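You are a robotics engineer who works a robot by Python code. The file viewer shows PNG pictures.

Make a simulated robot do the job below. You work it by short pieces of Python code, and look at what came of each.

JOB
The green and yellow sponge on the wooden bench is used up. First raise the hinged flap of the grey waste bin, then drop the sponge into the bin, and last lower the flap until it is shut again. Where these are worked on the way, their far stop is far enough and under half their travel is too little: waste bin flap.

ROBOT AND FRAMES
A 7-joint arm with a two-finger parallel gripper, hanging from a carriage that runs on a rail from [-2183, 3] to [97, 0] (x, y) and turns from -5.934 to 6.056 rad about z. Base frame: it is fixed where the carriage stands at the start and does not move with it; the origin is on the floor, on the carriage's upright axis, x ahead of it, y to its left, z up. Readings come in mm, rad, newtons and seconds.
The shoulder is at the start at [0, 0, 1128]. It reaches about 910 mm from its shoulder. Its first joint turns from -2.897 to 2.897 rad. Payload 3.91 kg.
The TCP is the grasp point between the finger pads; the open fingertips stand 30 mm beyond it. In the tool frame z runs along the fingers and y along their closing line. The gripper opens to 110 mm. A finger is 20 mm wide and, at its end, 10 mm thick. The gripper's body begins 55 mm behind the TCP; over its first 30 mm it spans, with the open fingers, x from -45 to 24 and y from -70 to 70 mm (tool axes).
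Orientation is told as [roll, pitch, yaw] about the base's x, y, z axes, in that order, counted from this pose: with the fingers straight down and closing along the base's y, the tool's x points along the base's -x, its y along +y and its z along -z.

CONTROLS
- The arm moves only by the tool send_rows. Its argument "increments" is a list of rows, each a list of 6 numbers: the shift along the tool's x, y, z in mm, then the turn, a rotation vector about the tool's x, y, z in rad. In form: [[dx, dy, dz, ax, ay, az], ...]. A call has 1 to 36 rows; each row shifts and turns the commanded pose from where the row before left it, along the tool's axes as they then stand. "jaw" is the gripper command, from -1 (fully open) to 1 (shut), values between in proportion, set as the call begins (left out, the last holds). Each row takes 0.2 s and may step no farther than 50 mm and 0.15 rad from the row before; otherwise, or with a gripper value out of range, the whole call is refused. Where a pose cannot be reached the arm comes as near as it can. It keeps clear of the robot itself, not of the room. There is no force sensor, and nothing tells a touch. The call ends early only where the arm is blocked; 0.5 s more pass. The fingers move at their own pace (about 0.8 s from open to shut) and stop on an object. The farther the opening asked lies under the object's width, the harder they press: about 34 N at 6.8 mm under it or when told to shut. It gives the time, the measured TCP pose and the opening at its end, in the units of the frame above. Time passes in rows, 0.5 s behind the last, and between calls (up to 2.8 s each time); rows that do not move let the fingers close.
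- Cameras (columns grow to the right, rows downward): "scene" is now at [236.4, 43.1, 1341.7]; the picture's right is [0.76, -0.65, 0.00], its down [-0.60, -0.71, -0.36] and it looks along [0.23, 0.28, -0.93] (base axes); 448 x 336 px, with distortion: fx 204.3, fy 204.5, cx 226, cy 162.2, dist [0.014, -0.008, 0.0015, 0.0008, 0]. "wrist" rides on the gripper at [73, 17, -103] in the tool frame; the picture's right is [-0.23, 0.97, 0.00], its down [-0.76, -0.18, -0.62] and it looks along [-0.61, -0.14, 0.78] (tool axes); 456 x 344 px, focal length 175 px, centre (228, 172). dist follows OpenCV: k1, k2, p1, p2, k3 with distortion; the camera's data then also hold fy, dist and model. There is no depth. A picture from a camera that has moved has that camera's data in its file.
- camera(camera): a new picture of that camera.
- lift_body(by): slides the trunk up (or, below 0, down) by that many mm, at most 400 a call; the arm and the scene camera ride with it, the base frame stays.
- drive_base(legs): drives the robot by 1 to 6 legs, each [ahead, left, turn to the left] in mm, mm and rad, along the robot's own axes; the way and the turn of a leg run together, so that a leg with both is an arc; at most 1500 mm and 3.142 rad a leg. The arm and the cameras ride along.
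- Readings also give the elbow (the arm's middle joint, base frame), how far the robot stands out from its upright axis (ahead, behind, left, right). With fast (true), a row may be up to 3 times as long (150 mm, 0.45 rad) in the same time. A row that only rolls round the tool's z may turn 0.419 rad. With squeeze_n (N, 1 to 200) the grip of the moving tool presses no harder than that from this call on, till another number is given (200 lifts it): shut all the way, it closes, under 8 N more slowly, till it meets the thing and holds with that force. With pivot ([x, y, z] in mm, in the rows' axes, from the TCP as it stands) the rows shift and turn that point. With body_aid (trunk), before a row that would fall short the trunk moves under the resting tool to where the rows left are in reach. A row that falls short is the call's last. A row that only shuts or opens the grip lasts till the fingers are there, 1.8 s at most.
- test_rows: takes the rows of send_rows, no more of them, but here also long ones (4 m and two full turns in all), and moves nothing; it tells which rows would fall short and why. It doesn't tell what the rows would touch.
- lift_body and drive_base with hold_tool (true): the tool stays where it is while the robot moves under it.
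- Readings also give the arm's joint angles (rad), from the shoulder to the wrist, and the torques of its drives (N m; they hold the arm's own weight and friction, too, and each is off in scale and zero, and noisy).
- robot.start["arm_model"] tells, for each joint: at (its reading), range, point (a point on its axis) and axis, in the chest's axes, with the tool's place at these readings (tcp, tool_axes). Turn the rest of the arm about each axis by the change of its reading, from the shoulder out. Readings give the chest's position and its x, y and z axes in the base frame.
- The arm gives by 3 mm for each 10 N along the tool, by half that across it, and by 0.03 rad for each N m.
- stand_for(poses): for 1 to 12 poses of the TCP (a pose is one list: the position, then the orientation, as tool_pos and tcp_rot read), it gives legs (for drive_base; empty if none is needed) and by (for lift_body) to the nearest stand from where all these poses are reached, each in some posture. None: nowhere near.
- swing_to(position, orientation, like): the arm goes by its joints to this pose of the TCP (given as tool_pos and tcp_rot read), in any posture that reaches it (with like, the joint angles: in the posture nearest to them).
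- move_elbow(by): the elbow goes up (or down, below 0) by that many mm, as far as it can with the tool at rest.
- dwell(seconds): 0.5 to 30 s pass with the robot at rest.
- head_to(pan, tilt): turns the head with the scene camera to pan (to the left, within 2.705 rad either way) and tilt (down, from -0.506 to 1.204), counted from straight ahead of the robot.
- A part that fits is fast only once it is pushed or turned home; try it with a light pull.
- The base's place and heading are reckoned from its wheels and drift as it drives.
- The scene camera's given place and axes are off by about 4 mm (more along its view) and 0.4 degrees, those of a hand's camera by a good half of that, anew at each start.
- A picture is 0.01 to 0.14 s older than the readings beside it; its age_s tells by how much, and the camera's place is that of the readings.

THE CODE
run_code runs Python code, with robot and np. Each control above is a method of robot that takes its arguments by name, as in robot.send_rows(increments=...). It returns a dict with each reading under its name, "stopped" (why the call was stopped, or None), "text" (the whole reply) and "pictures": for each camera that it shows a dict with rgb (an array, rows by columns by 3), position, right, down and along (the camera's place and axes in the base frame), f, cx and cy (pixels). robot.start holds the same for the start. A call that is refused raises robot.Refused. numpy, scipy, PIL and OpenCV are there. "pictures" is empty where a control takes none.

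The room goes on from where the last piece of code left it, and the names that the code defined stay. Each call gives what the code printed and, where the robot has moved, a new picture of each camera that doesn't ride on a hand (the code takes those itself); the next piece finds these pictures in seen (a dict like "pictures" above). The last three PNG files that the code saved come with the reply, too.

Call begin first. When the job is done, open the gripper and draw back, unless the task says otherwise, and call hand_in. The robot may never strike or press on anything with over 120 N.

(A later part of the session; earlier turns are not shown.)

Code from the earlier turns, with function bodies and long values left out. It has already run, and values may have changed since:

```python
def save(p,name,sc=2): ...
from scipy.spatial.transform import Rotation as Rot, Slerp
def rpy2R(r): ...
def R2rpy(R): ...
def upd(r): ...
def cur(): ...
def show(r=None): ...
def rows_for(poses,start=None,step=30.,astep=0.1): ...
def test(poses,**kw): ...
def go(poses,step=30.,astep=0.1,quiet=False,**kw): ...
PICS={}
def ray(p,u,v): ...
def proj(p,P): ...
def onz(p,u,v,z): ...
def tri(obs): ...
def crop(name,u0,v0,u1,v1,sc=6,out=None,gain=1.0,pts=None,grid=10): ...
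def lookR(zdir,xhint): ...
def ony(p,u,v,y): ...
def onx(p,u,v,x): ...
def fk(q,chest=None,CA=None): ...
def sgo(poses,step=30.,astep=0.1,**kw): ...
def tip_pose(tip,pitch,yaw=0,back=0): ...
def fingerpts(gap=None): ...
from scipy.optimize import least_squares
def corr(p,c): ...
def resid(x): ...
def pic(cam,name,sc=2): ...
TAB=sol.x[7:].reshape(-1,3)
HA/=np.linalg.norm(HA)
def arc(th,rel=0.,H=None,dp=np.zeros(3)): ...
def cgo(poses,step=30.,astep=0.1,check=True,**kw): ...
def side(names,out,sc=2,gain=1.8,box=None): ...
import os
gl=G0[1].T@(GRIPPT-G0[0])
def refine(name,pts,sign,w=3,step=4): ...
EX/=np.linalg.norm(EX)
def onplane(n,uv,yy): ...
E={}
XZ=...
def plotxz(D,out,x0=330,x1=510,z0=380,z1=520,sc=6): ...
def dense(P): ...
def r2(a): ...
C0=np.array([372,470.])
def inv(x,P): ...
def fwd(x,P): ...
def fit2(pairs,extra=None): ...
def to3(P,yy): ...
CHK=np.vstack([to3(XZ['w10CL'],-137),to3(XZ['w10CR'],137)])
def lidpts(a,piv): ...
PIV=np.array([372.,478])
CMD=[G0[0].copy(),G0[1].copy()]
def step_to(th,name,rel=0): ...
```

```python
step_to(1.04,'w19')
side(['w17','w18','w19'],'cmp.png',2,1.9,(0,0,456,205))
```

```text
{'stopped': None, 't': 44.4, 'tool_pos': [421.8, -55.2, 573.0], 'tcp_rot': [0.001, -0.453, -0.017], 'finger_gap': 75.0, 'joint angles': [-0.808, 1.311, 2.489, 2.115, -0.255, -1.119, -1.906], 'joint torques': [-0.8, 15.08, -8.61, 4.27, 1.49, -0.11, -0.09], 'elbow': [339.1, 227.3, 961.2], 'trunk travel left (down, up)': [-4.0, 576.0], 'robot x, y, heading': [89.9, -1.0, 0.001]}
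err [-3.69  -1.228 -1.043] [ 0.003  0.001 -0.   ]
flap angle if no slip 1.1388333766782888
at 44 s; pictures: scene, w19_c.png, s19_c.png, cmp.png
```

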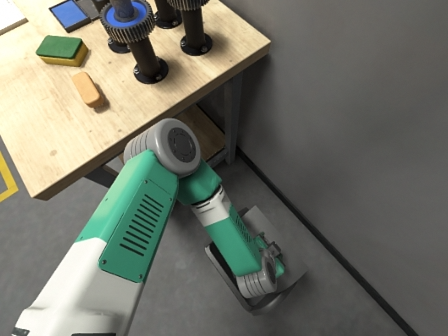

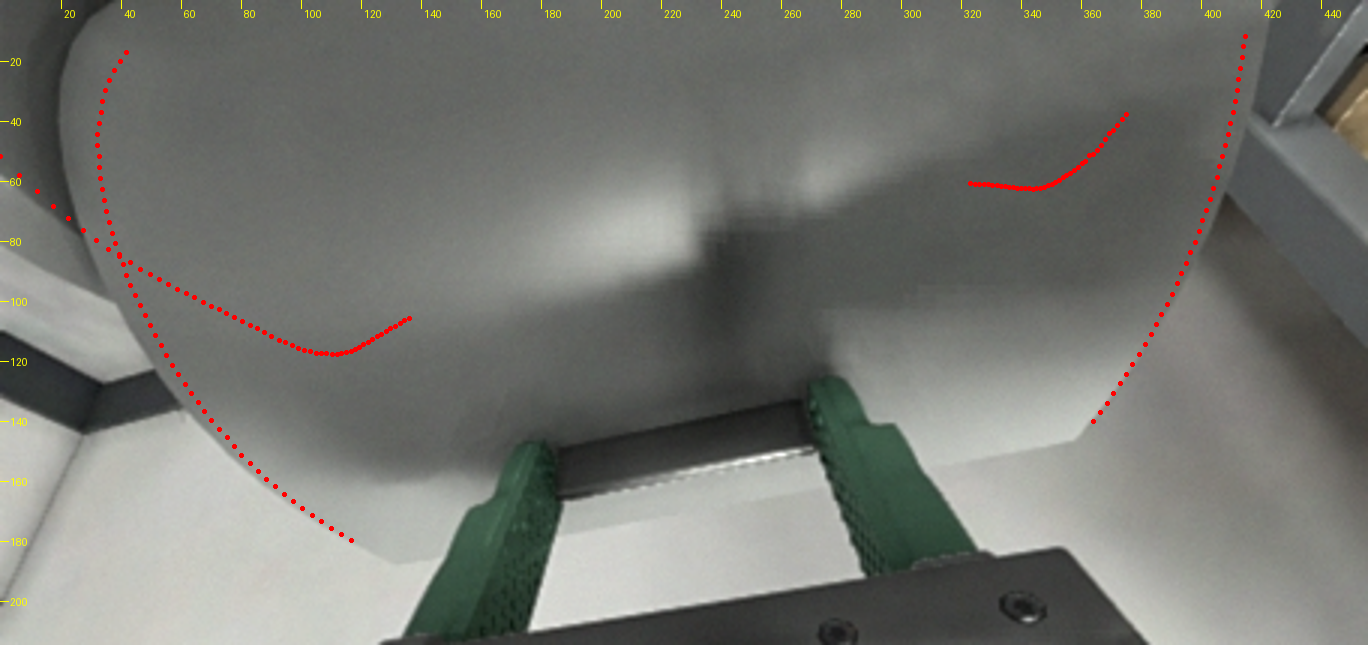

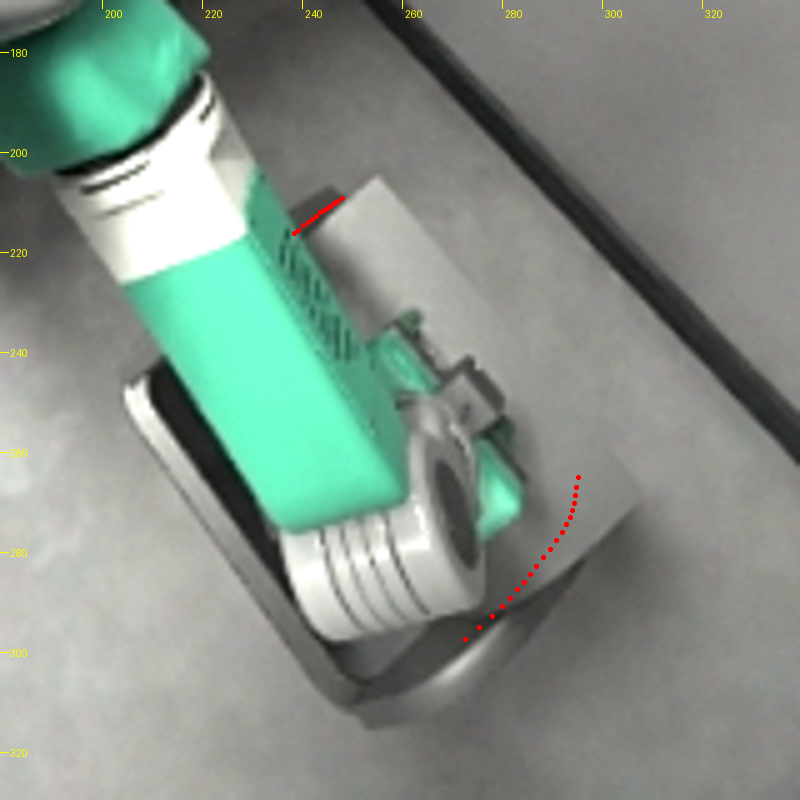

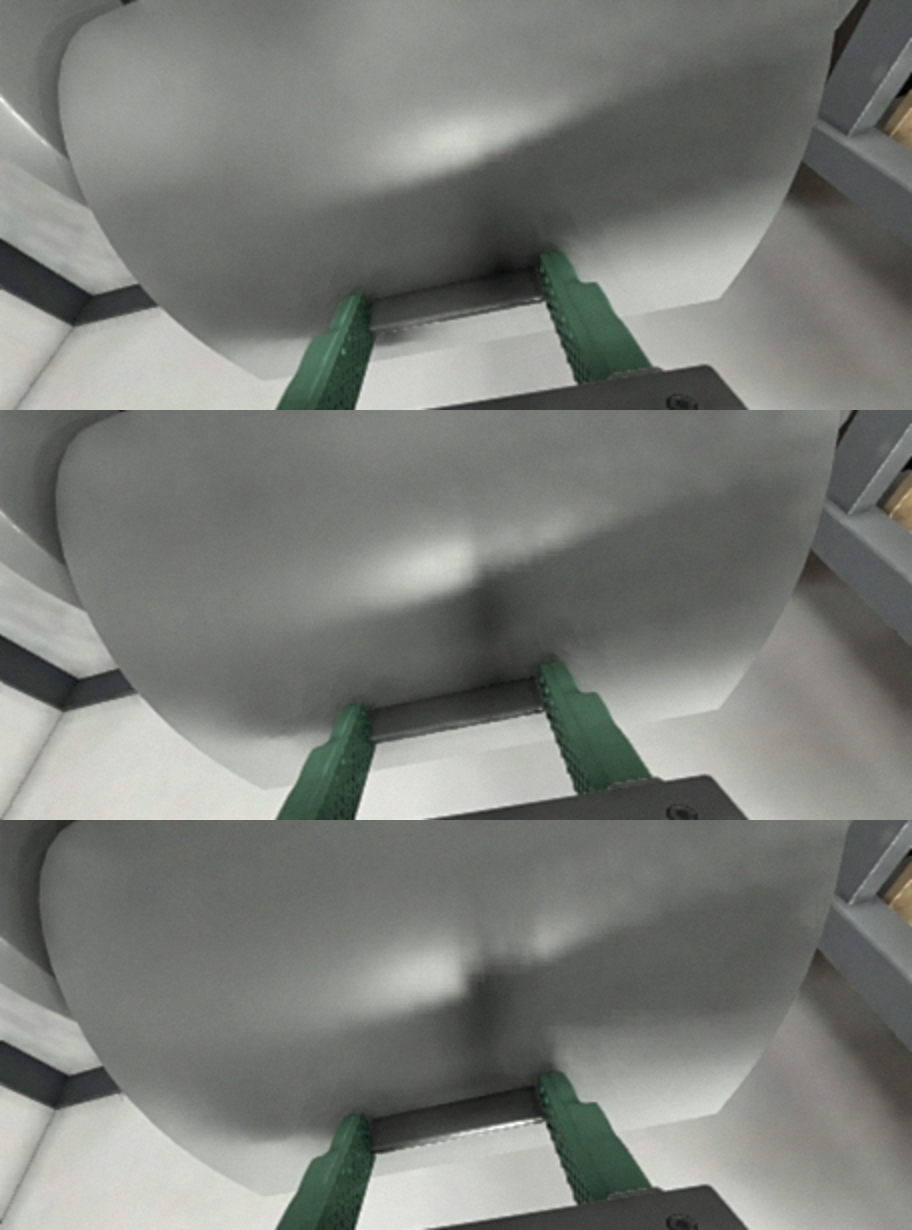

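```python
cgo([(CMD[0]+np.array([3,0,-0.7]),CMD[1]),(CMD[0]+np.array([6.5,0,-1.5]),CMD[1])])
r=upd(robot.send_rows(increments=[[0,0,0,0,0,0]]*4,jaw=-0.75));show()
pic('wrist','w20')
crop('w20',0,0,456,215,3,gain=1.8,pts=np.vstack([CHK,lidpts(1.05,PIV)]),grid=20)
cgo([(CMD[0]-CMD[1][:,2]*25,CMD[1])],step=8)
pic('wrist','w21')
crop('w21',0,0,456,215,3,gain=1.8,pts=np.vstack([CHK,lidpts(1.05,PIV)]),grid=20)
os.remove('w20.png');os.remove('w21.png')
```

```text
{'stopped': None, 't': 45.0, 'tool_pos': [428.7, -53.4, 571.3], 'tcp_rot': [0.0, -0.451, -0.014], 'finger_gap': 75.0, 'joint angles': [-0.806, 1.311, 2.482, 2.1, -0.267, -1.107, -1.901], 'joint torques': [-0.83, 15.55, -8.08, 5.07, 1.41, -0.55, 0.0], 'elbow': [340.0, 227.4, 963.0], 'trunk travel left (down, up)': [-4.0, 576.0], 'robot x, y, heading': [90.0, -1.0, 0.001]}
err [-3.29   0.572 -1.243] [0.002 0.003 0.002]
{'stopped': None, 't': 46.2, 'tool_pos': [429.4, -53.9, 574.2], 'tcp_rot': [-0.003, -0.456, -0.02], 'finger_gap': 95.9, 'joint angles': [-0.81, 1.314, 2.484, 2.107, -0.258, -1.105, -1.899], 'joint torques': [-0.49, 13.47, -5.19, 3.52, 0.47, -0.18, -0.02], 'elbow': [338.9, 225.7, 961.6], 'trunk travel left (down, up)': [-4.0, 576.0], 'robot x, y, heading': [90.0, -1.0, 0.001]}
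{'stopped': None, 't': 47.4, 'tool_pos': [418.5, -54.7, 596.1], 'tcp_rot': [-0.003, -0.456, -0.02], 'finger_gap': 95.9, 'joint angles': [-0.834, 1.346, 2.471, 2.192, -0.269, -1.152, -1.897], 'joint torques': [-0.12, 12.39, -5.4, 3.44, 0.6, -0.25, 0.07], 'elbow': [337.0, 238.9, 969.2], 'trunk travel left (down, up)': [-4.0, 576.0], 'robot x, y, heading': [90.0, -1.0, 0.001]}
err [-2.528 -0.942  1.09 ] [-0.001 -0.002 -0.005]
at 47 s; pictures: scene, w20_c.png, w21_c.png
```

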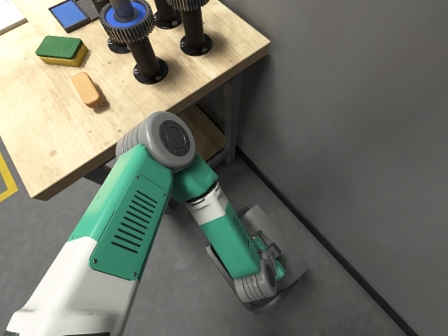

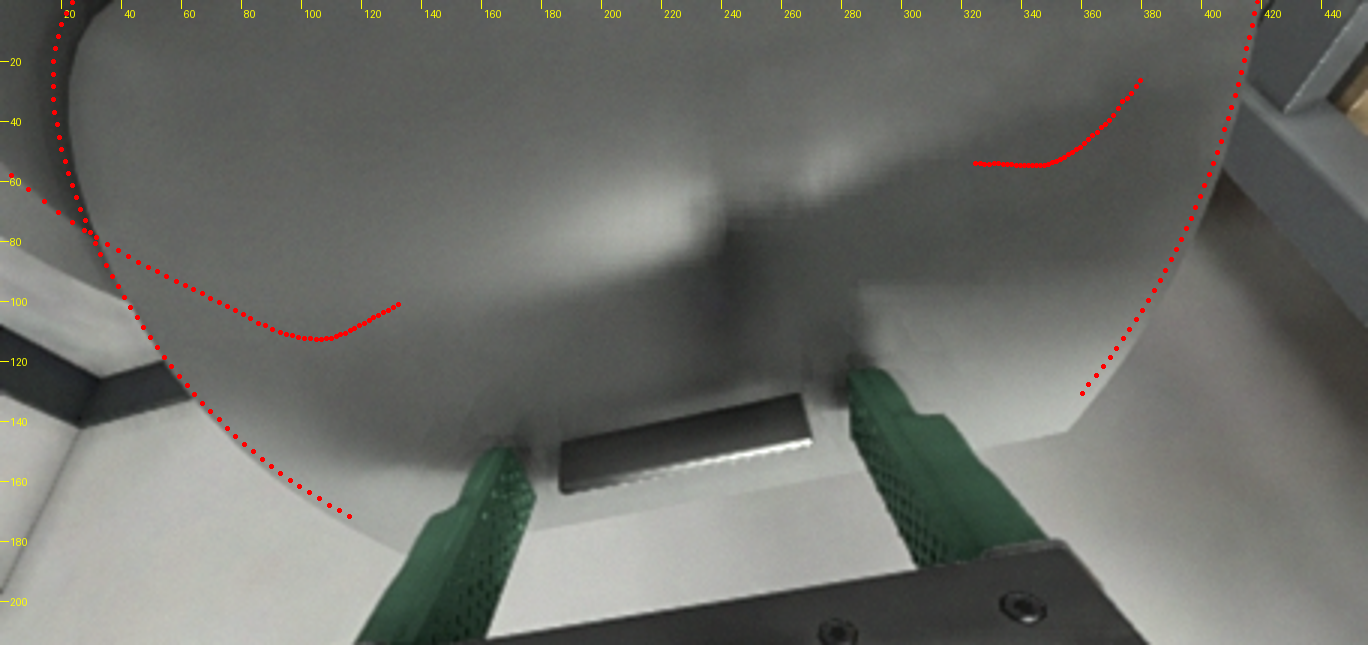

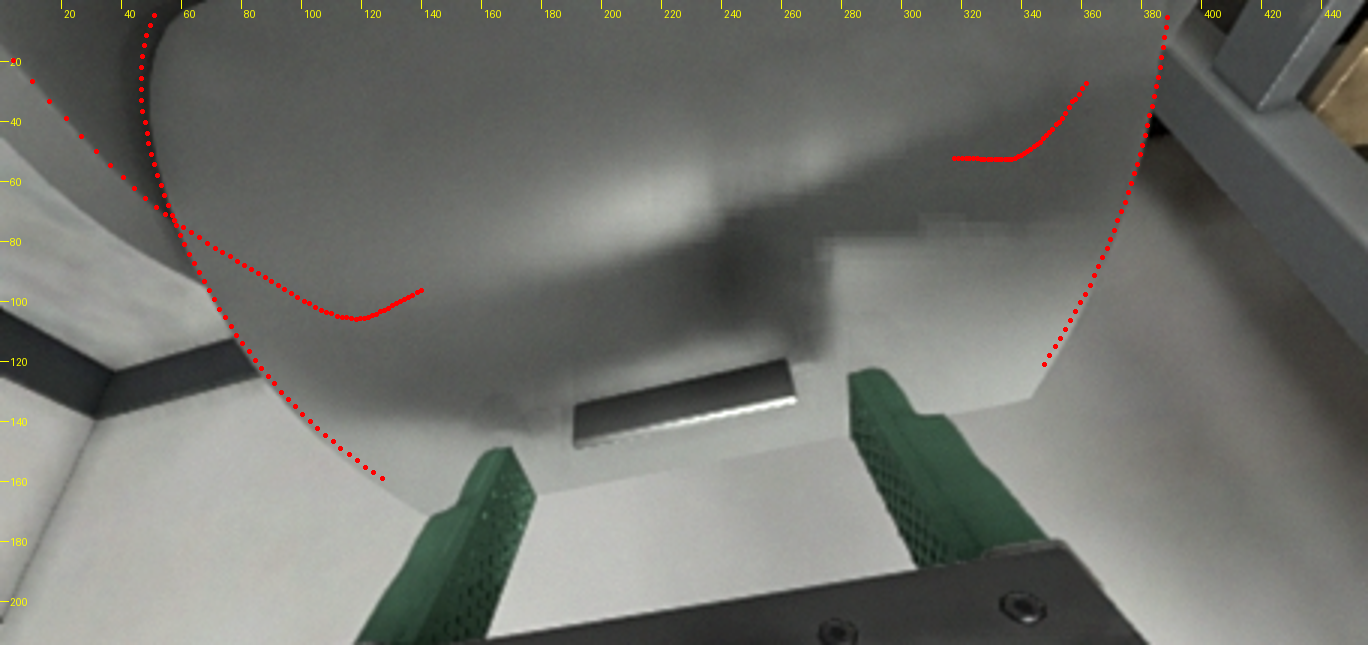

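```python
crop('w21',170,105,290,175,10,gain=1.5,grid=5)
crop('w20',170,120,290,190,10,gain=1.5,grid=5)
E['w21L']=refine('w21',[(62,3),(54,11),(50,25),(50.5,45),(55,66),(66,92),(83,120),(104,143),(130,162)],1)
E['w21L2']=refine('w21',[(69,97),(83,120),(104,143),(120,155),(135,165)],-1)
E['w21R']=refine('w21',[(387,22),(384,38),(380,55),(370,82),(358,107),(346,128)],-1)
print(E['w21L'][::3],E['w21R'][::3])
```

```text
[[ 60.88    3.259]
 [ 53.383  12.533]
 [ 50.011  24.111]
 [ 49.498  36.161]
 [ 51.028  48.076]
 [ 53.581  59.807]
 [ 57.161  71.21 ]
 [ 61.566  82.364]
 [ 67.712  92.708]
 [ 70.766 104.758]
 [ 78.753 114.014]
 [ 85.916 123.627]
 [ 91.914 134.452]
 [103.322 140.077]
 [109.371 151.478]
 [121.294 155.667]] [[385.649  22.783]
 [383.669  34.591]
 [381.28   46.331]
 [378.123  57.828]
 [377.188  70.252]
 [372.538  81.413]
 [364.433  90.952]
 [360.604 102.418]
 [354.976 113.019]
 [348.743 123.28 ]]
at 47 s; pictures: w21_c.png, w20_c.png
```

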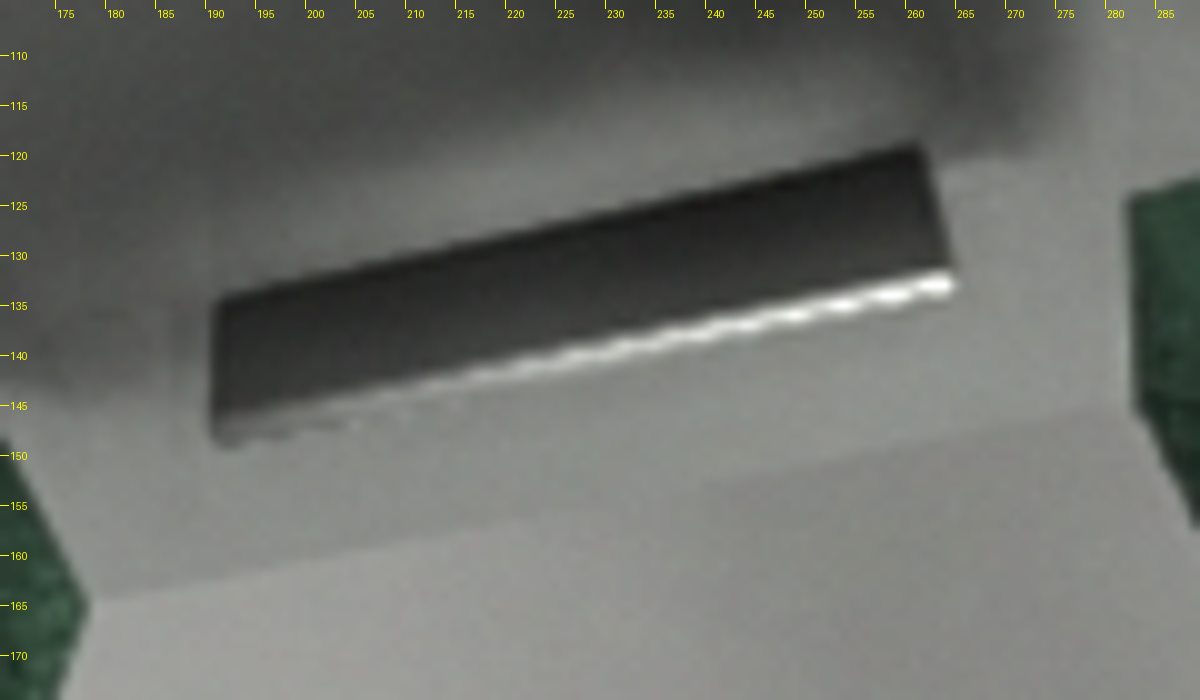

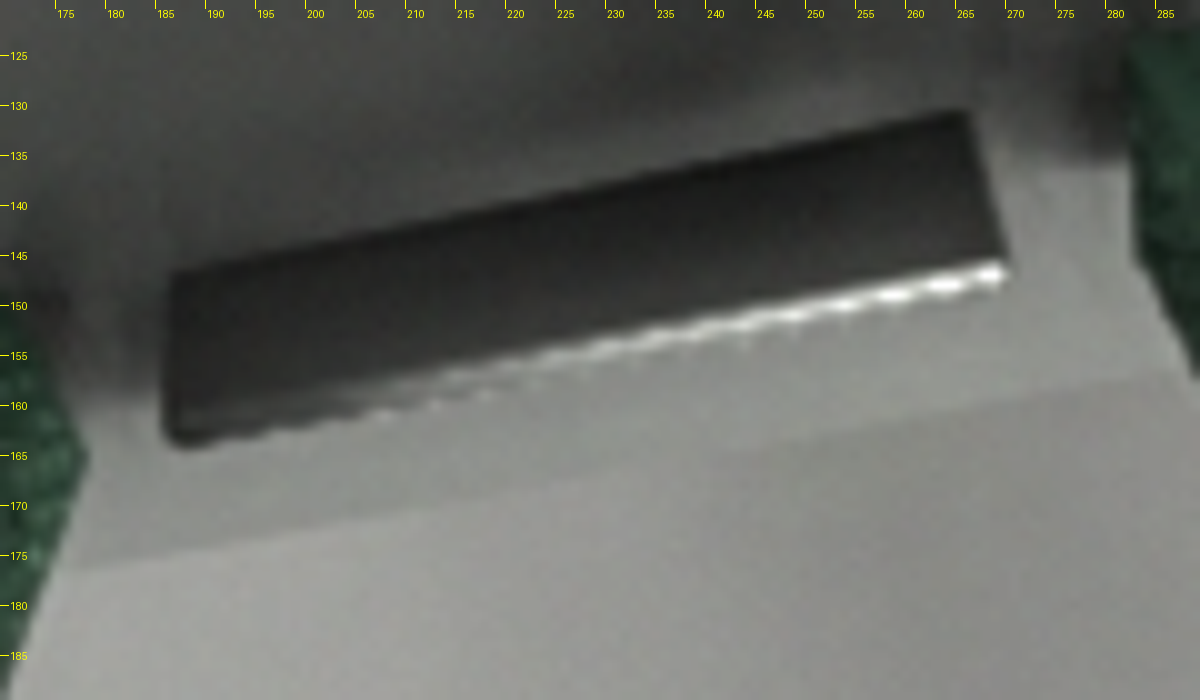

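```python
def to2(P): 
    c=np.array([465,-55,0]);P=np.atleast_2d(P);return np.stack([465+(P-c)@EX,P[:,2]],1),(P-c)@HA
TAB2,TABY=to2(TAB)
def lidfit(name,tabuv,edges,x0):
    DS=[(dense(XZ['w10'+s]),np.array([onplane(name,uv,(-1 if s=='L' else 1)*133) for uv in e])) for s,e in edges]
    def f(x):
        res=[]
        for (Q,N,T),P in DS:
            B=inv(x,P);i=T.query(B)[1];res+=list(((B-Q[i])*N[i]).sum(1)*((i>0)&(i<len(Q)-1))*0.5)
        P3=np.array([to3([q],y+x[3])[0] for q,y in zip(fwd(x,TAB2),TABY)])
        res+=list((proj(PICS[name],P3)-tabuv).ravel())
        return np.array(res)
    s=least_squares(f,np.array(x0,float),x_scale=[1,1,.01,1],loss='soft_l1');x=s.x
    piv=least_squares(lambda P:fwd(x,P)-P,C0).x
    print('x',x,'rms',np.std(s.fun),'pivot',piv,'tab',fwd(x,TAB2).mean(0));return x
x21=lidfit('w21',np.array([[190.6,147],[265,132.8],[191,134.5],[261.5,118.5]]),[('L',E['w21L'][1:20]),('R',E['w21R'][:11])],[7,4,1.08,0])
```

```text
x [9.669 5.896 1.056 0.554] rms 0.25697508411573494 pivot [371.779 481.239] tab [444.596 545.483]
at 47 s; pictures: none, as the robot has not moved
```

```python
PIV=np.array([371.8,481.2]);H=to3([PIV],0)[0]
GC=(np.array([481.2,-54.8,469.2]),rpy2R([0,0.658,-0.018]))
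def lidpose(a,back=0,rel=0):
    Q=Rot.from_rotvec(-HA*a).as_matrix();Qr=Rot.from_rotvec(HA*rel).as_matrix();g=np.array([467.,-55,450.])
    p=g+Qr@(GC[0]-g);R=Q@Qr@GC[1]
    return H+Q@(p-H)-R[:,2]*back,R
print(lidpose(1.056)[0],R2rpy(lidpose(1.056)[1]))
def sync(): CMD[0],CMD[1]=cur()
sync()
cgo([lidpose(1.056,back=12)],step=6,astep=0.03)
sync();cgo([lidpose(1.056)],step=5)
pic('wrist','w22')
r=upd(robot.send_rows(increments=[[0,0,0,0,0,0]]*5,jaw=1,squeeze_n=34));show()
pic('wrist','w23')
G0=cur();sync();GRIPPT=G0[0]+G0[1]@gl
cgo([arc(t) for t in np.linspace(0.015,0.06,4)])
pic('wrist','w24')
for n in ['w22','w23','w24']: os.remove(n+'.png')
side(['w22','w23','w24'],'cmp.png',2,1.9,(0,0,456,205))
```

```text
[436.121 -53.898 570.506] [-0.002 -0.398 -0.018]
{'stopped': None, 't': 48.8, 'tool_pos': [432.3, -51.8, 582.1], 'tcp_rot': [-0.001, -0.399, -0.018], 'finger_gap': 95.9, 'joint angles': [-0.799, 1.353, 2.456, 2.11, -0.365, -1.07, -1.861], 'joint torques': [-1.0, 14.21, -5.87, 4.1, 0.36, -0.26, -0.05], 'elbow': [344.2, 227.7, 973.2], 'trunk travel left (down, up)': [-4.0, 576.0], 'robot x, y, heading': [90.0, -1.0, 0.001]}
err [0.828 1.991 0.532] [ 0.001 -0.001  0.001]
{'stopped': None, 't': 49.6, 'tool_pos': [436.4, -54.5, 568.9], 'tcp_rot': [-0.003, -0.399, -0.018], 'finger_gap': 95.9, 'joint angles': [-0.789, 1.326, 2.459, 2.07, -0.358, -1.056, -1.854], 'joint torques': [-0.38, 13.61, -5.96, 3.24, 0.46, -0.08, 0.05], 'elbow': [346.3, 225.7, 966.9], 'trunk travel left (down, up)': [-4.0, 576.0], 'robot x, y, heading': [90.0, -1.0, 0.001]}
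err [ 0.279 -0.602 -1.606] [-0.001 -0.001 -0.   ]
{'stopped': None, 't': 51.2, 'tool_pos': [436.2, -54.2, 568.0], 'tcp_rot': [-0.003, -0.399, -0.018], 'finger_gap': 74.8, 'joint angles': [-0.789, 1.328, 2.459, 2.068, -0.36, -1.052, -1.852], 'joint torques': [-0.32, 13.8, -5.54, 3.22, 0.3, -0.18, 0.04], 'elbow': [346.3, 225.7, 966.9], 'trunk travel left (down, up)': [-4.0, 576.0], 'robot x, y, heading': [90.0, -1.0, 0.001]}
{'stopped': None, 't': 52.4, 'tool_pos': [429.9, -53.4, 571.9], 'tcp_rot': [-0.005, -0.444, -0.02], 'finger_gap': 74.8, 'joint angles': [-0.803, 1.318, 2.48, 2.098, -0.278, -1.094, -1.894], 'joint torques': [-0.87, 14.04, -6.62, 3.48, 0.99, -0.31, 0.12], 'elbow': [342.4, 222.3, 964.6], 'trunk travel left (down, up)': [-4.0, 576.0], 'robot x, y, heading': [90.0, -1.0, 0.001]}
err [-0.98   0.694  0.195] [-0.001  0.015 -0.003]
at 52 s; pictures: scene, cmp.png
```

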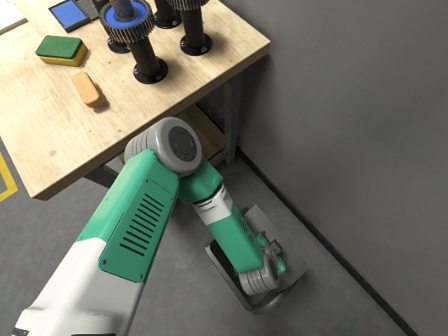

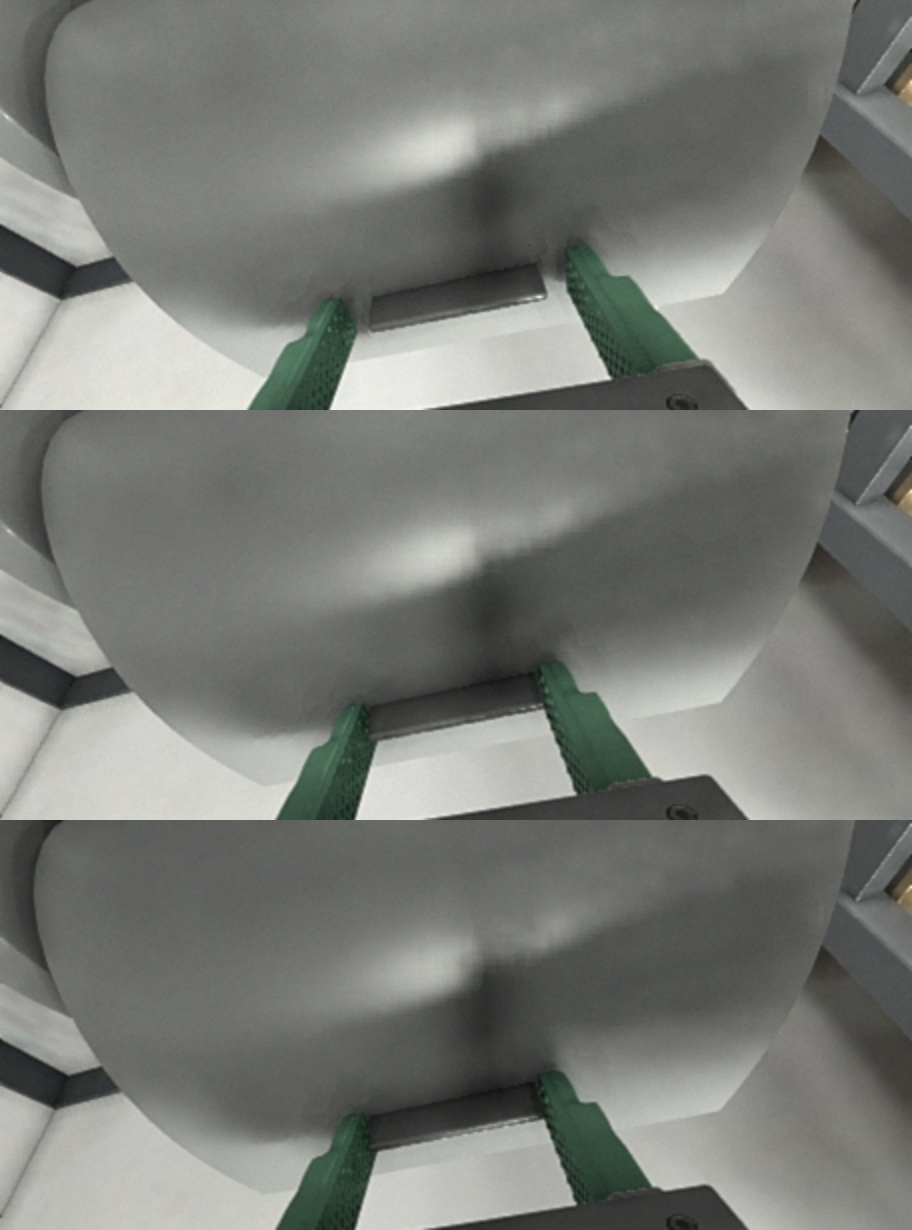

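```python
cgo([arc(t) for t in (0.04,0.02)])
r=upd(robot.send_rows(increments=[[0,0,0,0,0,0]]*4,jaw=-0.8));show()
cgo([(CMD[0]-CMD[1][:,2]*25,CMD[1])],step=8)
pic('wrist','w25')
crop('w25',0,0,456,215,3,gain=1.8,pts=np.vstack([CHK,lidpts(1.056,PIV)]),grid=20)
os.remove('w25.png')
sgo([([400,-120,680],rpy2R([0,0.2,0]))])
pic('wrist','w26');pic('scene','s26')
```

```text
{'stopped': None, 't': 53.0, 'tool_pos': [436.3, -55.4, 570.2], 'tcp_rot': [0.0, -0.427, -0.019], 'finger_gap': 74.8, 'joint angles': [-0.794, 1.321, 2.468, 2.08, -0.314, -1.073, -1.876], 'joint torques': [0.24, 13.92, -5.81, 4.8, 0.56, 0.07, 0.04], 'elbow': [344.1, 222.3, 961.4], 'trunk travel left (down, up)': [-4.0, 576.0], 'robot x, y, heading': [90.0, -1.0, 0.001]}
err [ 1.848 -1.235  0.93 ] [ 0.003 -0.008  0.   ]
{'stopped': None, 't': 54.2, 'tool_pos': [434.7, -54.9, 571.8], 'tcp_rot': [0.006, -0.418, -0.022], 'finger_gap': 98.5, 'joint angles': [-0.787, 1.325, 2.464, 2.082, -0.328, -1.079, -1.873], 'joint torques': [-0.69, 13.97, -4.82, 3.23, 0.46, -0.22, 0.03], 'elbow': [344.0, 222.8, 967.2], 'trunk travel left (down, up)': [-4.0, 576.0], 'robot x, y, heading': [90.0, -1.0, 0.001]}
{'stopped': None, 't': 55.4, 'tool_pos': [423.5, -54.8, 592.1], 'tcp_rot': [0.006, -0.418, -0.022], 'finger_gap': 98.5, 'joint angles': [-0.81, 1.354, 2.454, 2.164, -0.337, -1.126, -1.874], 'joint torques': [-1.05, 13.12, -6.29, 3.46, 0.47, -0.25, 0.02], 'elbow': [340.3, 232.3, 976.7], 'trunk travel left (down, up)': [-4.0, 576.0], 'robot x, y, heading': [90.0, -1.0, 0.001]}
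err [-0.783 -0.894 -0.008] [ 0.008  0.001 -0.   ]
{'stopped': None, 't': 57.3, 'tool_pos': [400.8, -117.7, 681.2], 'tcp_rot': [-0.01, 0.201, -0.002], 'finger_gap': 98.5, 'joint angles': [-0.63, 1.539, 2.135, 2.075, -1.471, -1.11, -1.431], 'joint torques': [-1.04, 14.67, -7.13, 1.8, -0.13, 0.06, 0.03], 'elbow': [397.5, 183.6, 1051.3], 'trunk travel left (down, up)': [-4.0, 576.0], 'robot x, y, heading': [90.0, -1.0, 0.001]}
at 57 s; pictures: scene, w25_c.png, w26.png, s26.png
```

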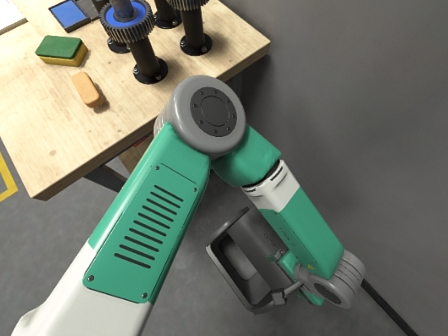

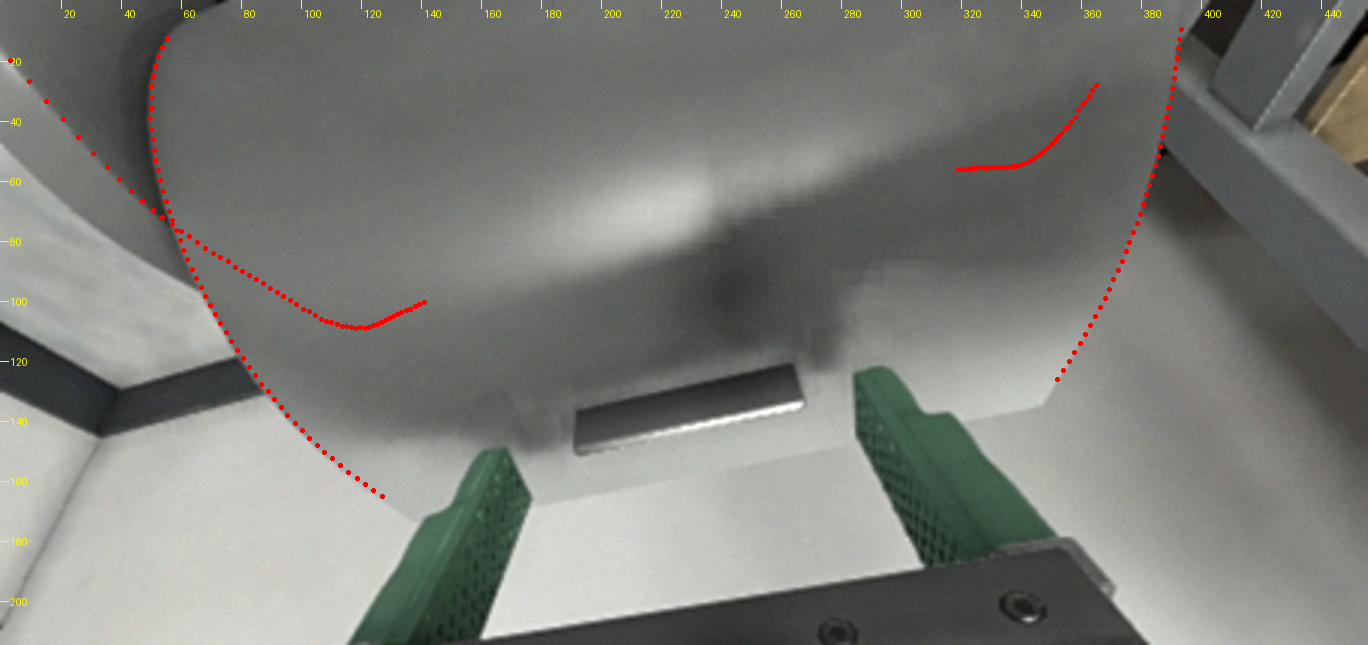

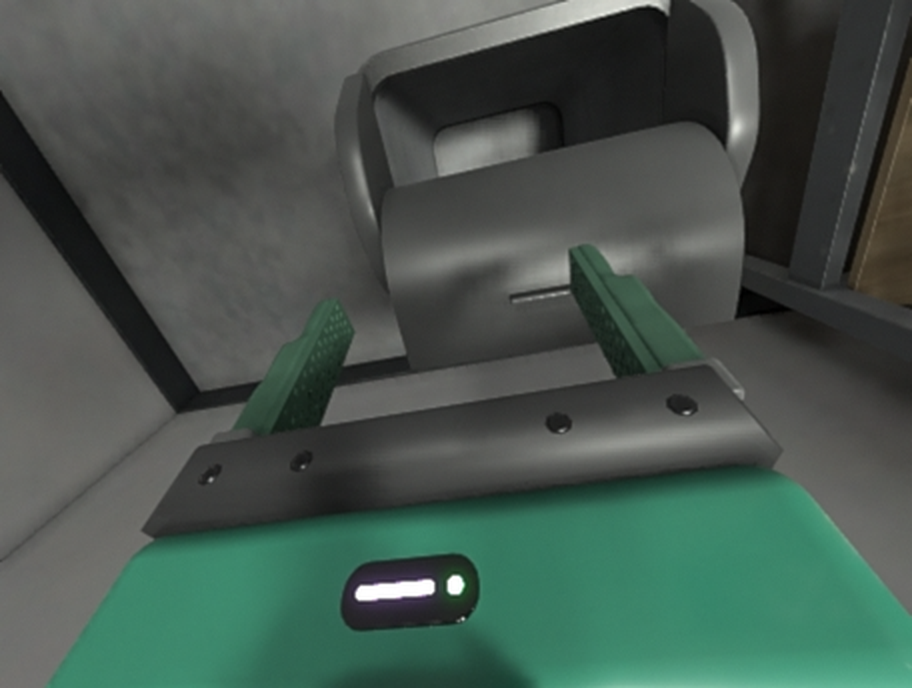

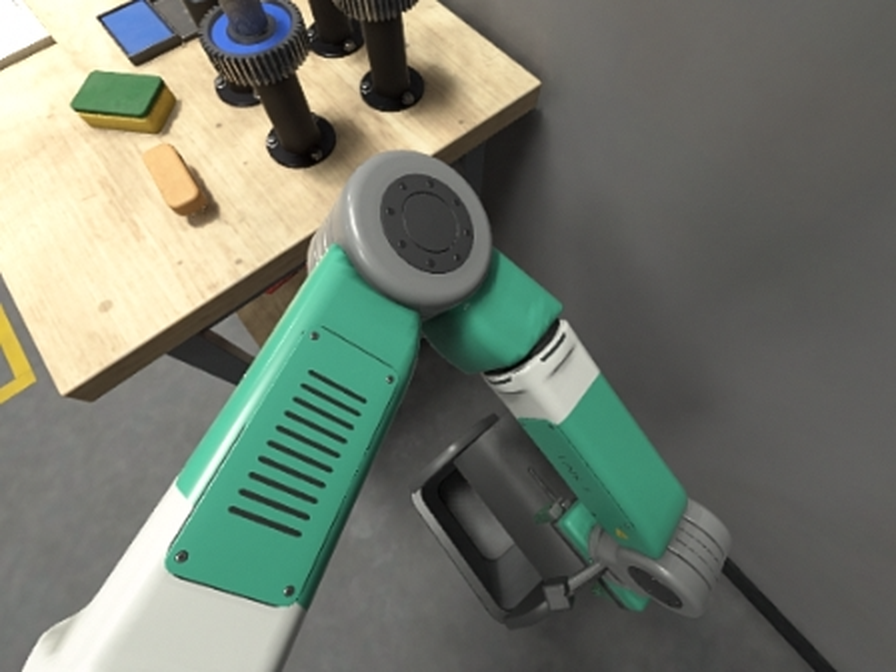

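```python
r=upd(robot.lift_body(by=380));show()
r=upd(robot.head_to(pan=1.35,tilt=0.95));
pic('scene','s27',3);print(PICS['s27']['position'])
```

```text
{'stopped': None, 't': 62.8, 'tool_pos': [401.3, -117.8, 1061.0], 'tcp_rot': [-0.012, 0.201, -0.002], 'finger_gap': 98.5, 'joint angles': [-0.623, 1.548, 2.145, 2.075, -1.475, -1.096, -1.433], 'joint torques': [-0.46, 15.64, -7.71, 2.19, -0.25, -0.07, -0.05], 'elbow': [396.9, 183.1, 1432.8], 'trunk travel left (down, up)': [-384.0, 196.0], 'robot x, y, heading': [90.0, -1.0, 0.001]}
[ 306.4   71.7 1691.1]
at 64 s; pictures: scene, s27.png
```

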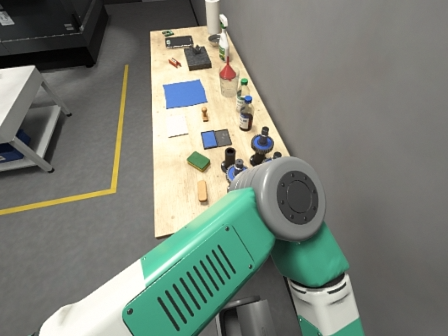

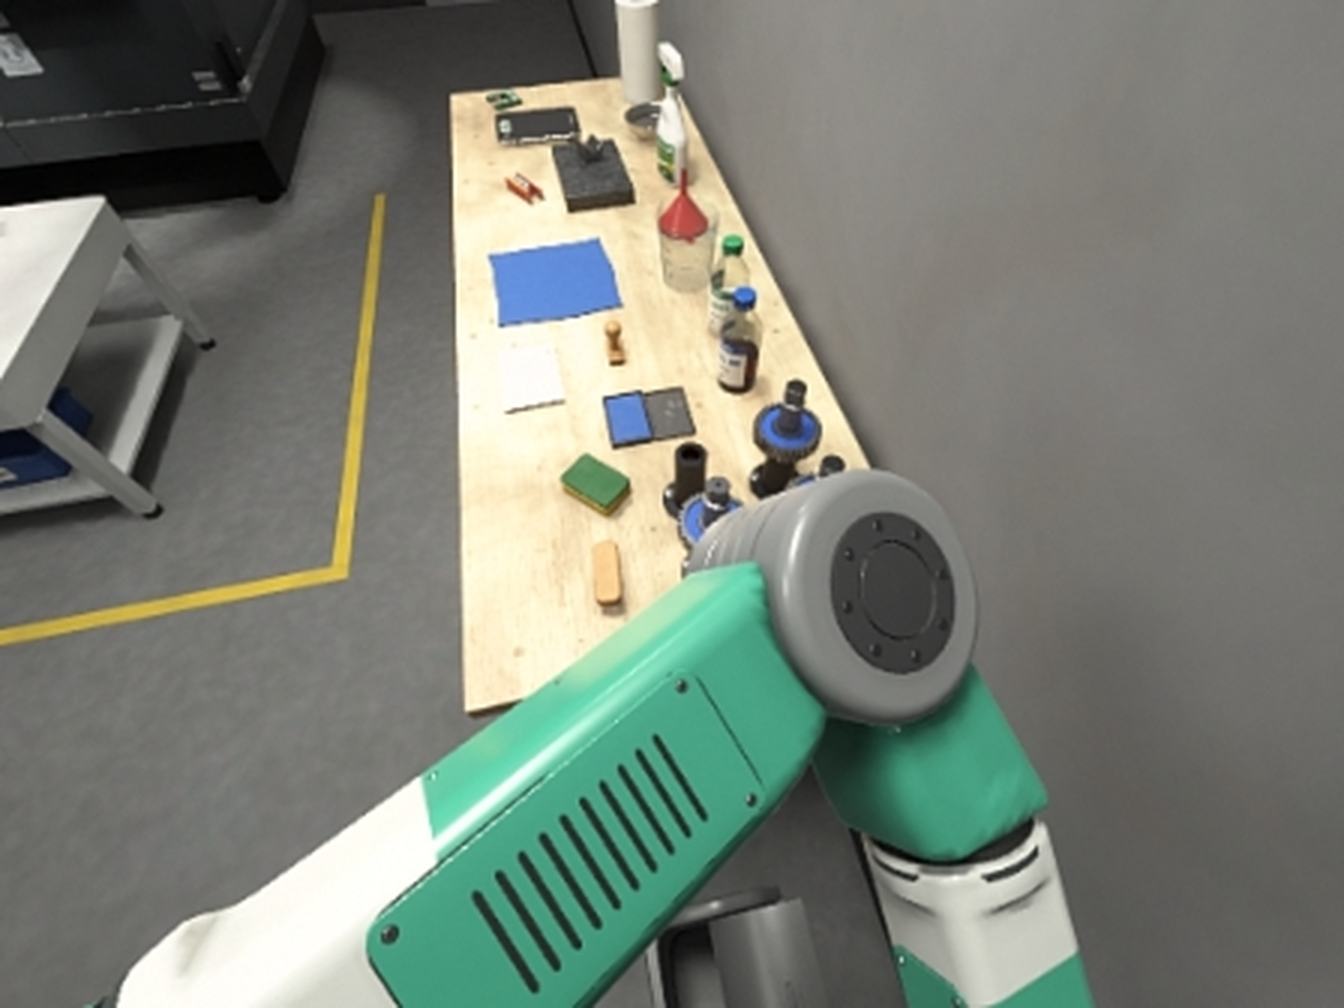

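```python
crop('s27',175,120,295,215,9,grid=5)
crop('s2',25,20,115,120,10,grid=5)
crop('s1',70,20,160,105,10,grid=5)
```

```text
at 64 s; pictures: s27_c.png, s2_c.png, s1_c.png
```

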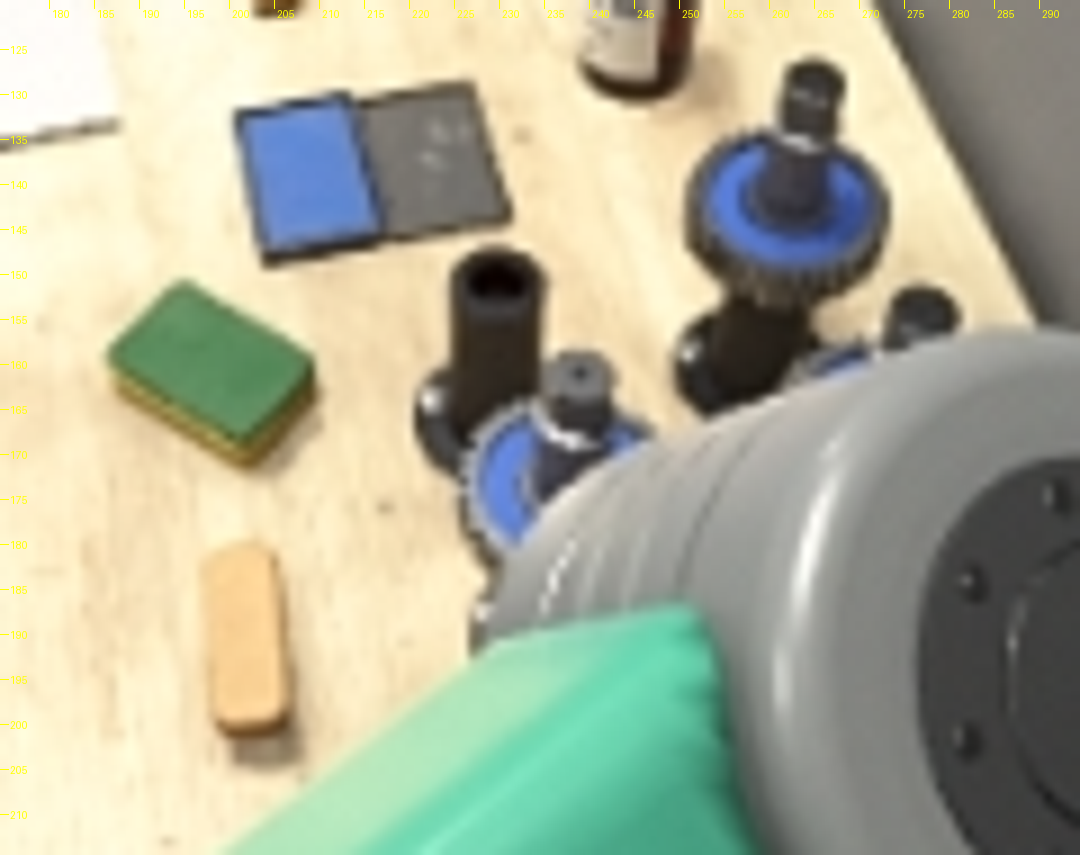

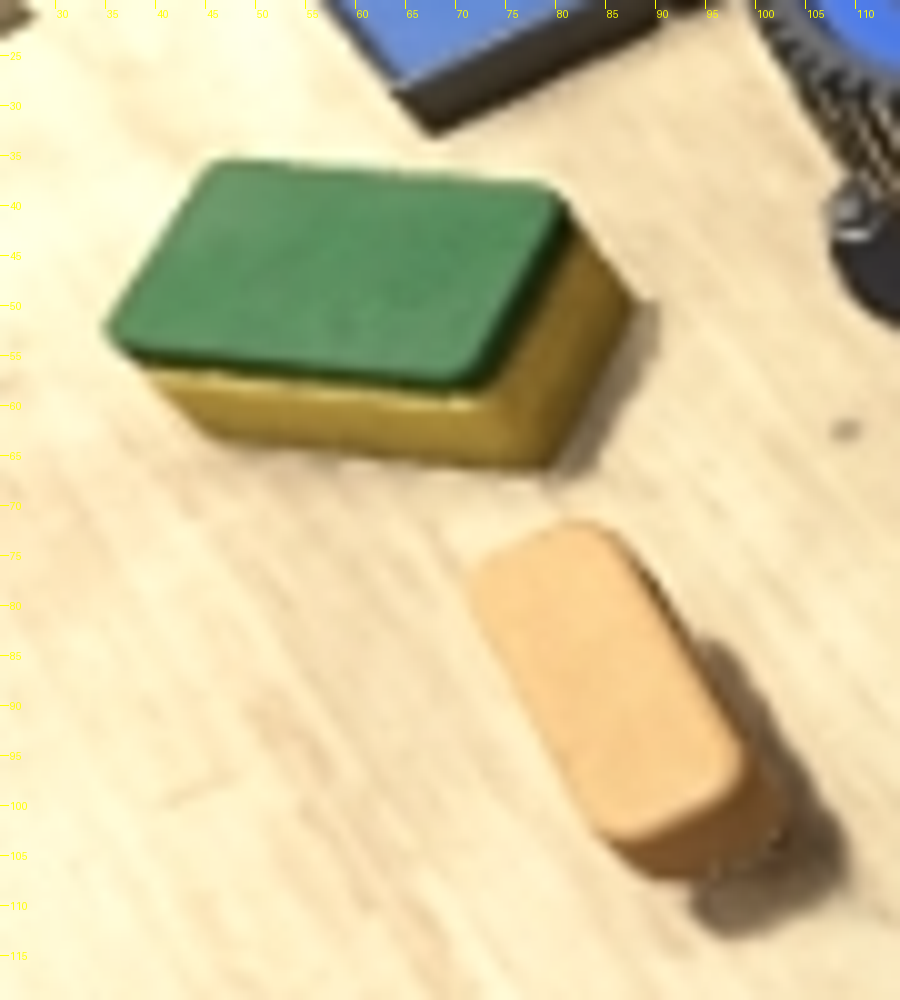

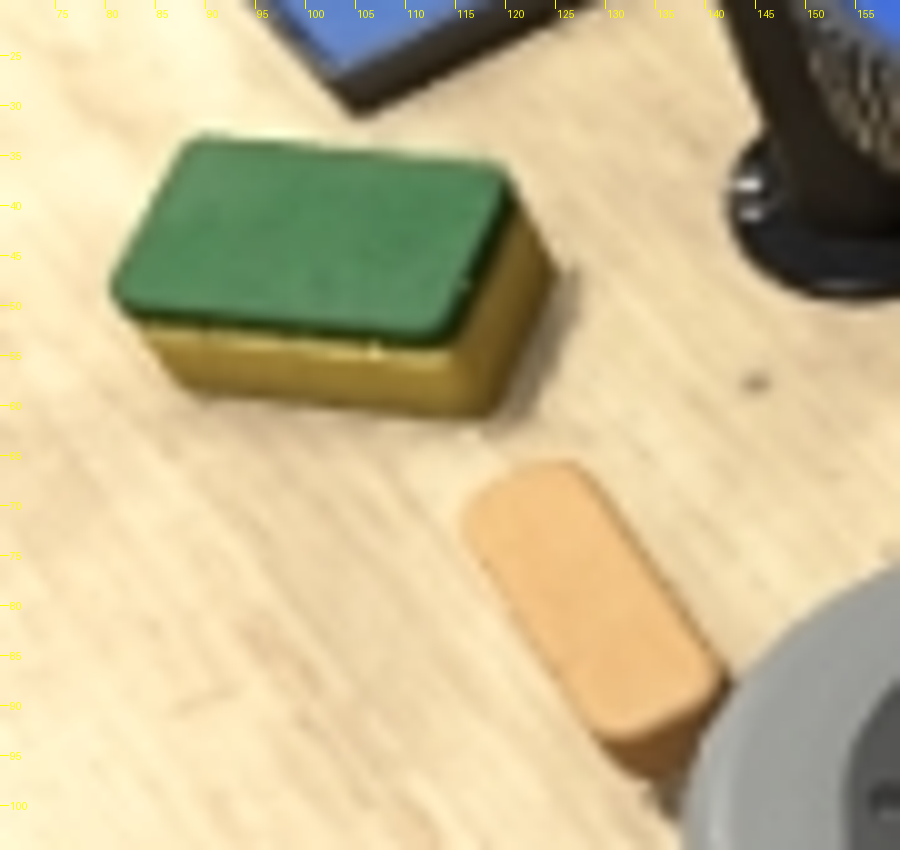

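```python
SP=[]
for a,b,c in [((194.8,150.2),(45.5,34.8),(88.5,32.5)),((210,159.5),(81.3,38),(120.8,35.8)),((201.3,168.5),(71,57.5),(113.3,53)),((185.8,159),(33.8,53.5),(79.3,49.5))]:
    P,e=tri([('s27',*a),('s2',*b),('s1',*c)]);SP.append(P);print(P,e)
SP=np.array(SP);print(SP.mean(0),[np.linalg.norm(SP[i]-SP[(i+1)%4]) for i in range(4)])
print('bottom',tri([('s27',201.8,171.5),('s2',79,66.8),('s1',118,61.5)]))
print('knot',tri([('s27',217.3,175.8),('s2',109,62.5),('s1',145,57.8)]))
print('brush',tri([('s27',201.3,179.8),('s2',77.5,73),('s1',121,66.5)]),tri([('s27',202.3,200),('s2',93,101),('s1',137,91)]))
print('tube base',onz(PICS['s1'],155.5,40.5,898),'gear base',onz(PICS['s1'],183,64.5,898),onz(PICS['s1'],222.5,42,898))
def heightat(n,uv,xy):
    o,d=ray(PICS[n],*uv);t=((np.array(xy)-o[:2])@d[:2])/(d[:2]@d[:2]);return o+t*d
print(heightat('s27',(229.5,151),onz(PICS['s1'],155.5,40.5,898)[:2]),heightat('s27',(238.7,161),onz(PICS['s1'],183,64.5,898)[:2]),heightat('s27',(238.7,174),onz(PICS['s1'],183,64.5,898)[:2]))
```

```text
[294.953 700.55  936.073] [0.51, 0.71, 0.26]
[356.676 630.532 936.589] [0.29, 0.2, 0.35]
[309.916 592.677 932.509] [0.36, 0.49, 0.18]
[247.593 659.199 934.774] [0.51, 0.47, 0.52]
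[302.285 645.74  934.986] [np.float64(93.34131274361742), np.float64(60.30103295480646), np.float64(91.18347791764697), np.float64(62.88587771453832)]
bottom (array([309.864, 596.996, 901.757]), [0.35, 0.34, 0.31])
knot (array([374.271, 556.834, 904.722]), [0.43, 0.39, 0.37])
brush (array([301.023, 531.724, 937.474]), [0.38, 0.53, 0.19]) (array([291.395, 437.757, 938.473]), [0.23, 0.21, 0.24])
tube base [436.128 604.018 898.   ] gear base [443.524 475.217 898.   ] [584.257 470.941 898.   ]
[ 442.262  602.448 1009.121] [ 443.984  475.06  1107.061] [ 448.019  473.633 1022.251]
at 64 s; pictures: none, as the robot has not moved
```

```python
YS=np.radians(42)
path=[([430,60,1130],rpy2R([0,0.1,0.2])),([340,300,1160],rpy2R([0,0.1,0.5])),([270,560,1100],rpy2R([0,0.1,YS]))]
test(path,step=40)
r=sgo(path,step=30,jaw=-1)
pic('wrist','w28')
```

```text
19 every row is in reach
{'stopped': None, 't': 69.7, 'tool_pos': [268.3, 558.9, 1103.7], 'tcp_rot': [-0.001, 0.093, 0.731], 'finger_gap': 109.9, 'joint angles': [-1.751, 1.625, 2.121, 1.185, -1.864, -1.183, -0.075], 'joint torques': [-1.08, 23.04, -6.28, -2.43, 0.1, -0.07, 0.02], 'elbow': [58.1, 355.1, 1459.2], 'trunk travel left (down, up)': [-384.0, 196.0], 'robot x, y, heading': [90.0, -1.0, 0.001]}
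at 70 s; pictures: scene, w28.png
```

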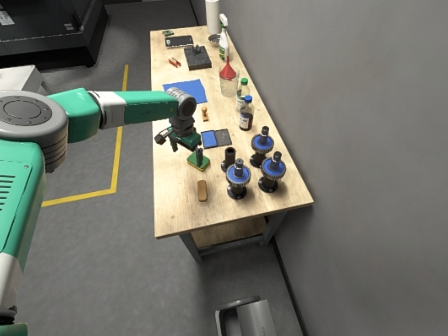

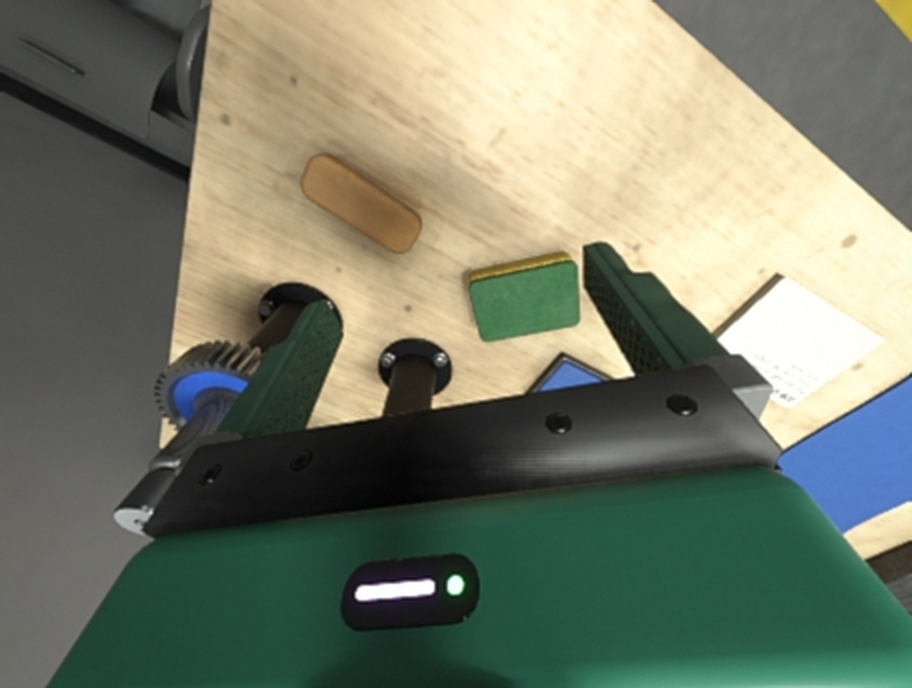

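```python
crop('w28',225,115,305,180,12,grid=5,pts=SP)
r=upd(robot.lift_body(by=-150,hold_tool=True));show()
Rg=rpy2R([0,-0.25,YS]);Gc=np.array([302,646,926.])
sgo([(Gc-Rg[:,2]*85,Rg)],step=20,astep=0.07)
pic('wrist','w29');crop('w29',165,90,305,180,8,grid=5,pts=SP)
```

```text
{'stopped': None, 't': 72.7, 'tool_pos': [267.9, 559.2, 1103.6], 'tcp_rot': [0.001, 0.093, 0.731], 'finger_gap': 109.9, 'joint angles': [-1.815, 1.868, 2.005, 1.293, -2.002, -1.353, -0.073], 'joint torques': [-0.6, 21.52, -6.94, -3.87, 0.05, -0.11, -0.02], 'elbow': [38.7, 342.9, 1400.0], 'trunk travel left (down, up)': [-234.0, 346.0], 'robot x, y, heading': [90.0, -1.0, 0.001]}
{'stopped': None, 't': 74.7, 'tool_pos': [284.0, 634.0, 1007.6], 'tcp_rot': [-0.002, -0.244, 0.737], 'finger_gap': 109.9, 'joint angles': [-1.827, 1.623, 1.993, 1.134, -1.815, -0.97, 0.014], 'joint torques': [-0.56, 22.71, -7.58, -1.86, 0.11, 0.39, -0.05], 'elbow': [32.9, 354.8, 1317.1], 'trunk travel left (down, up)': [-234.0, 346.0], 'robot x, y, heading': [90.0, -1.0, 0.001]}
at 75 s; pictures: scene, w28_c.png, w29.png, w29_c.png
```

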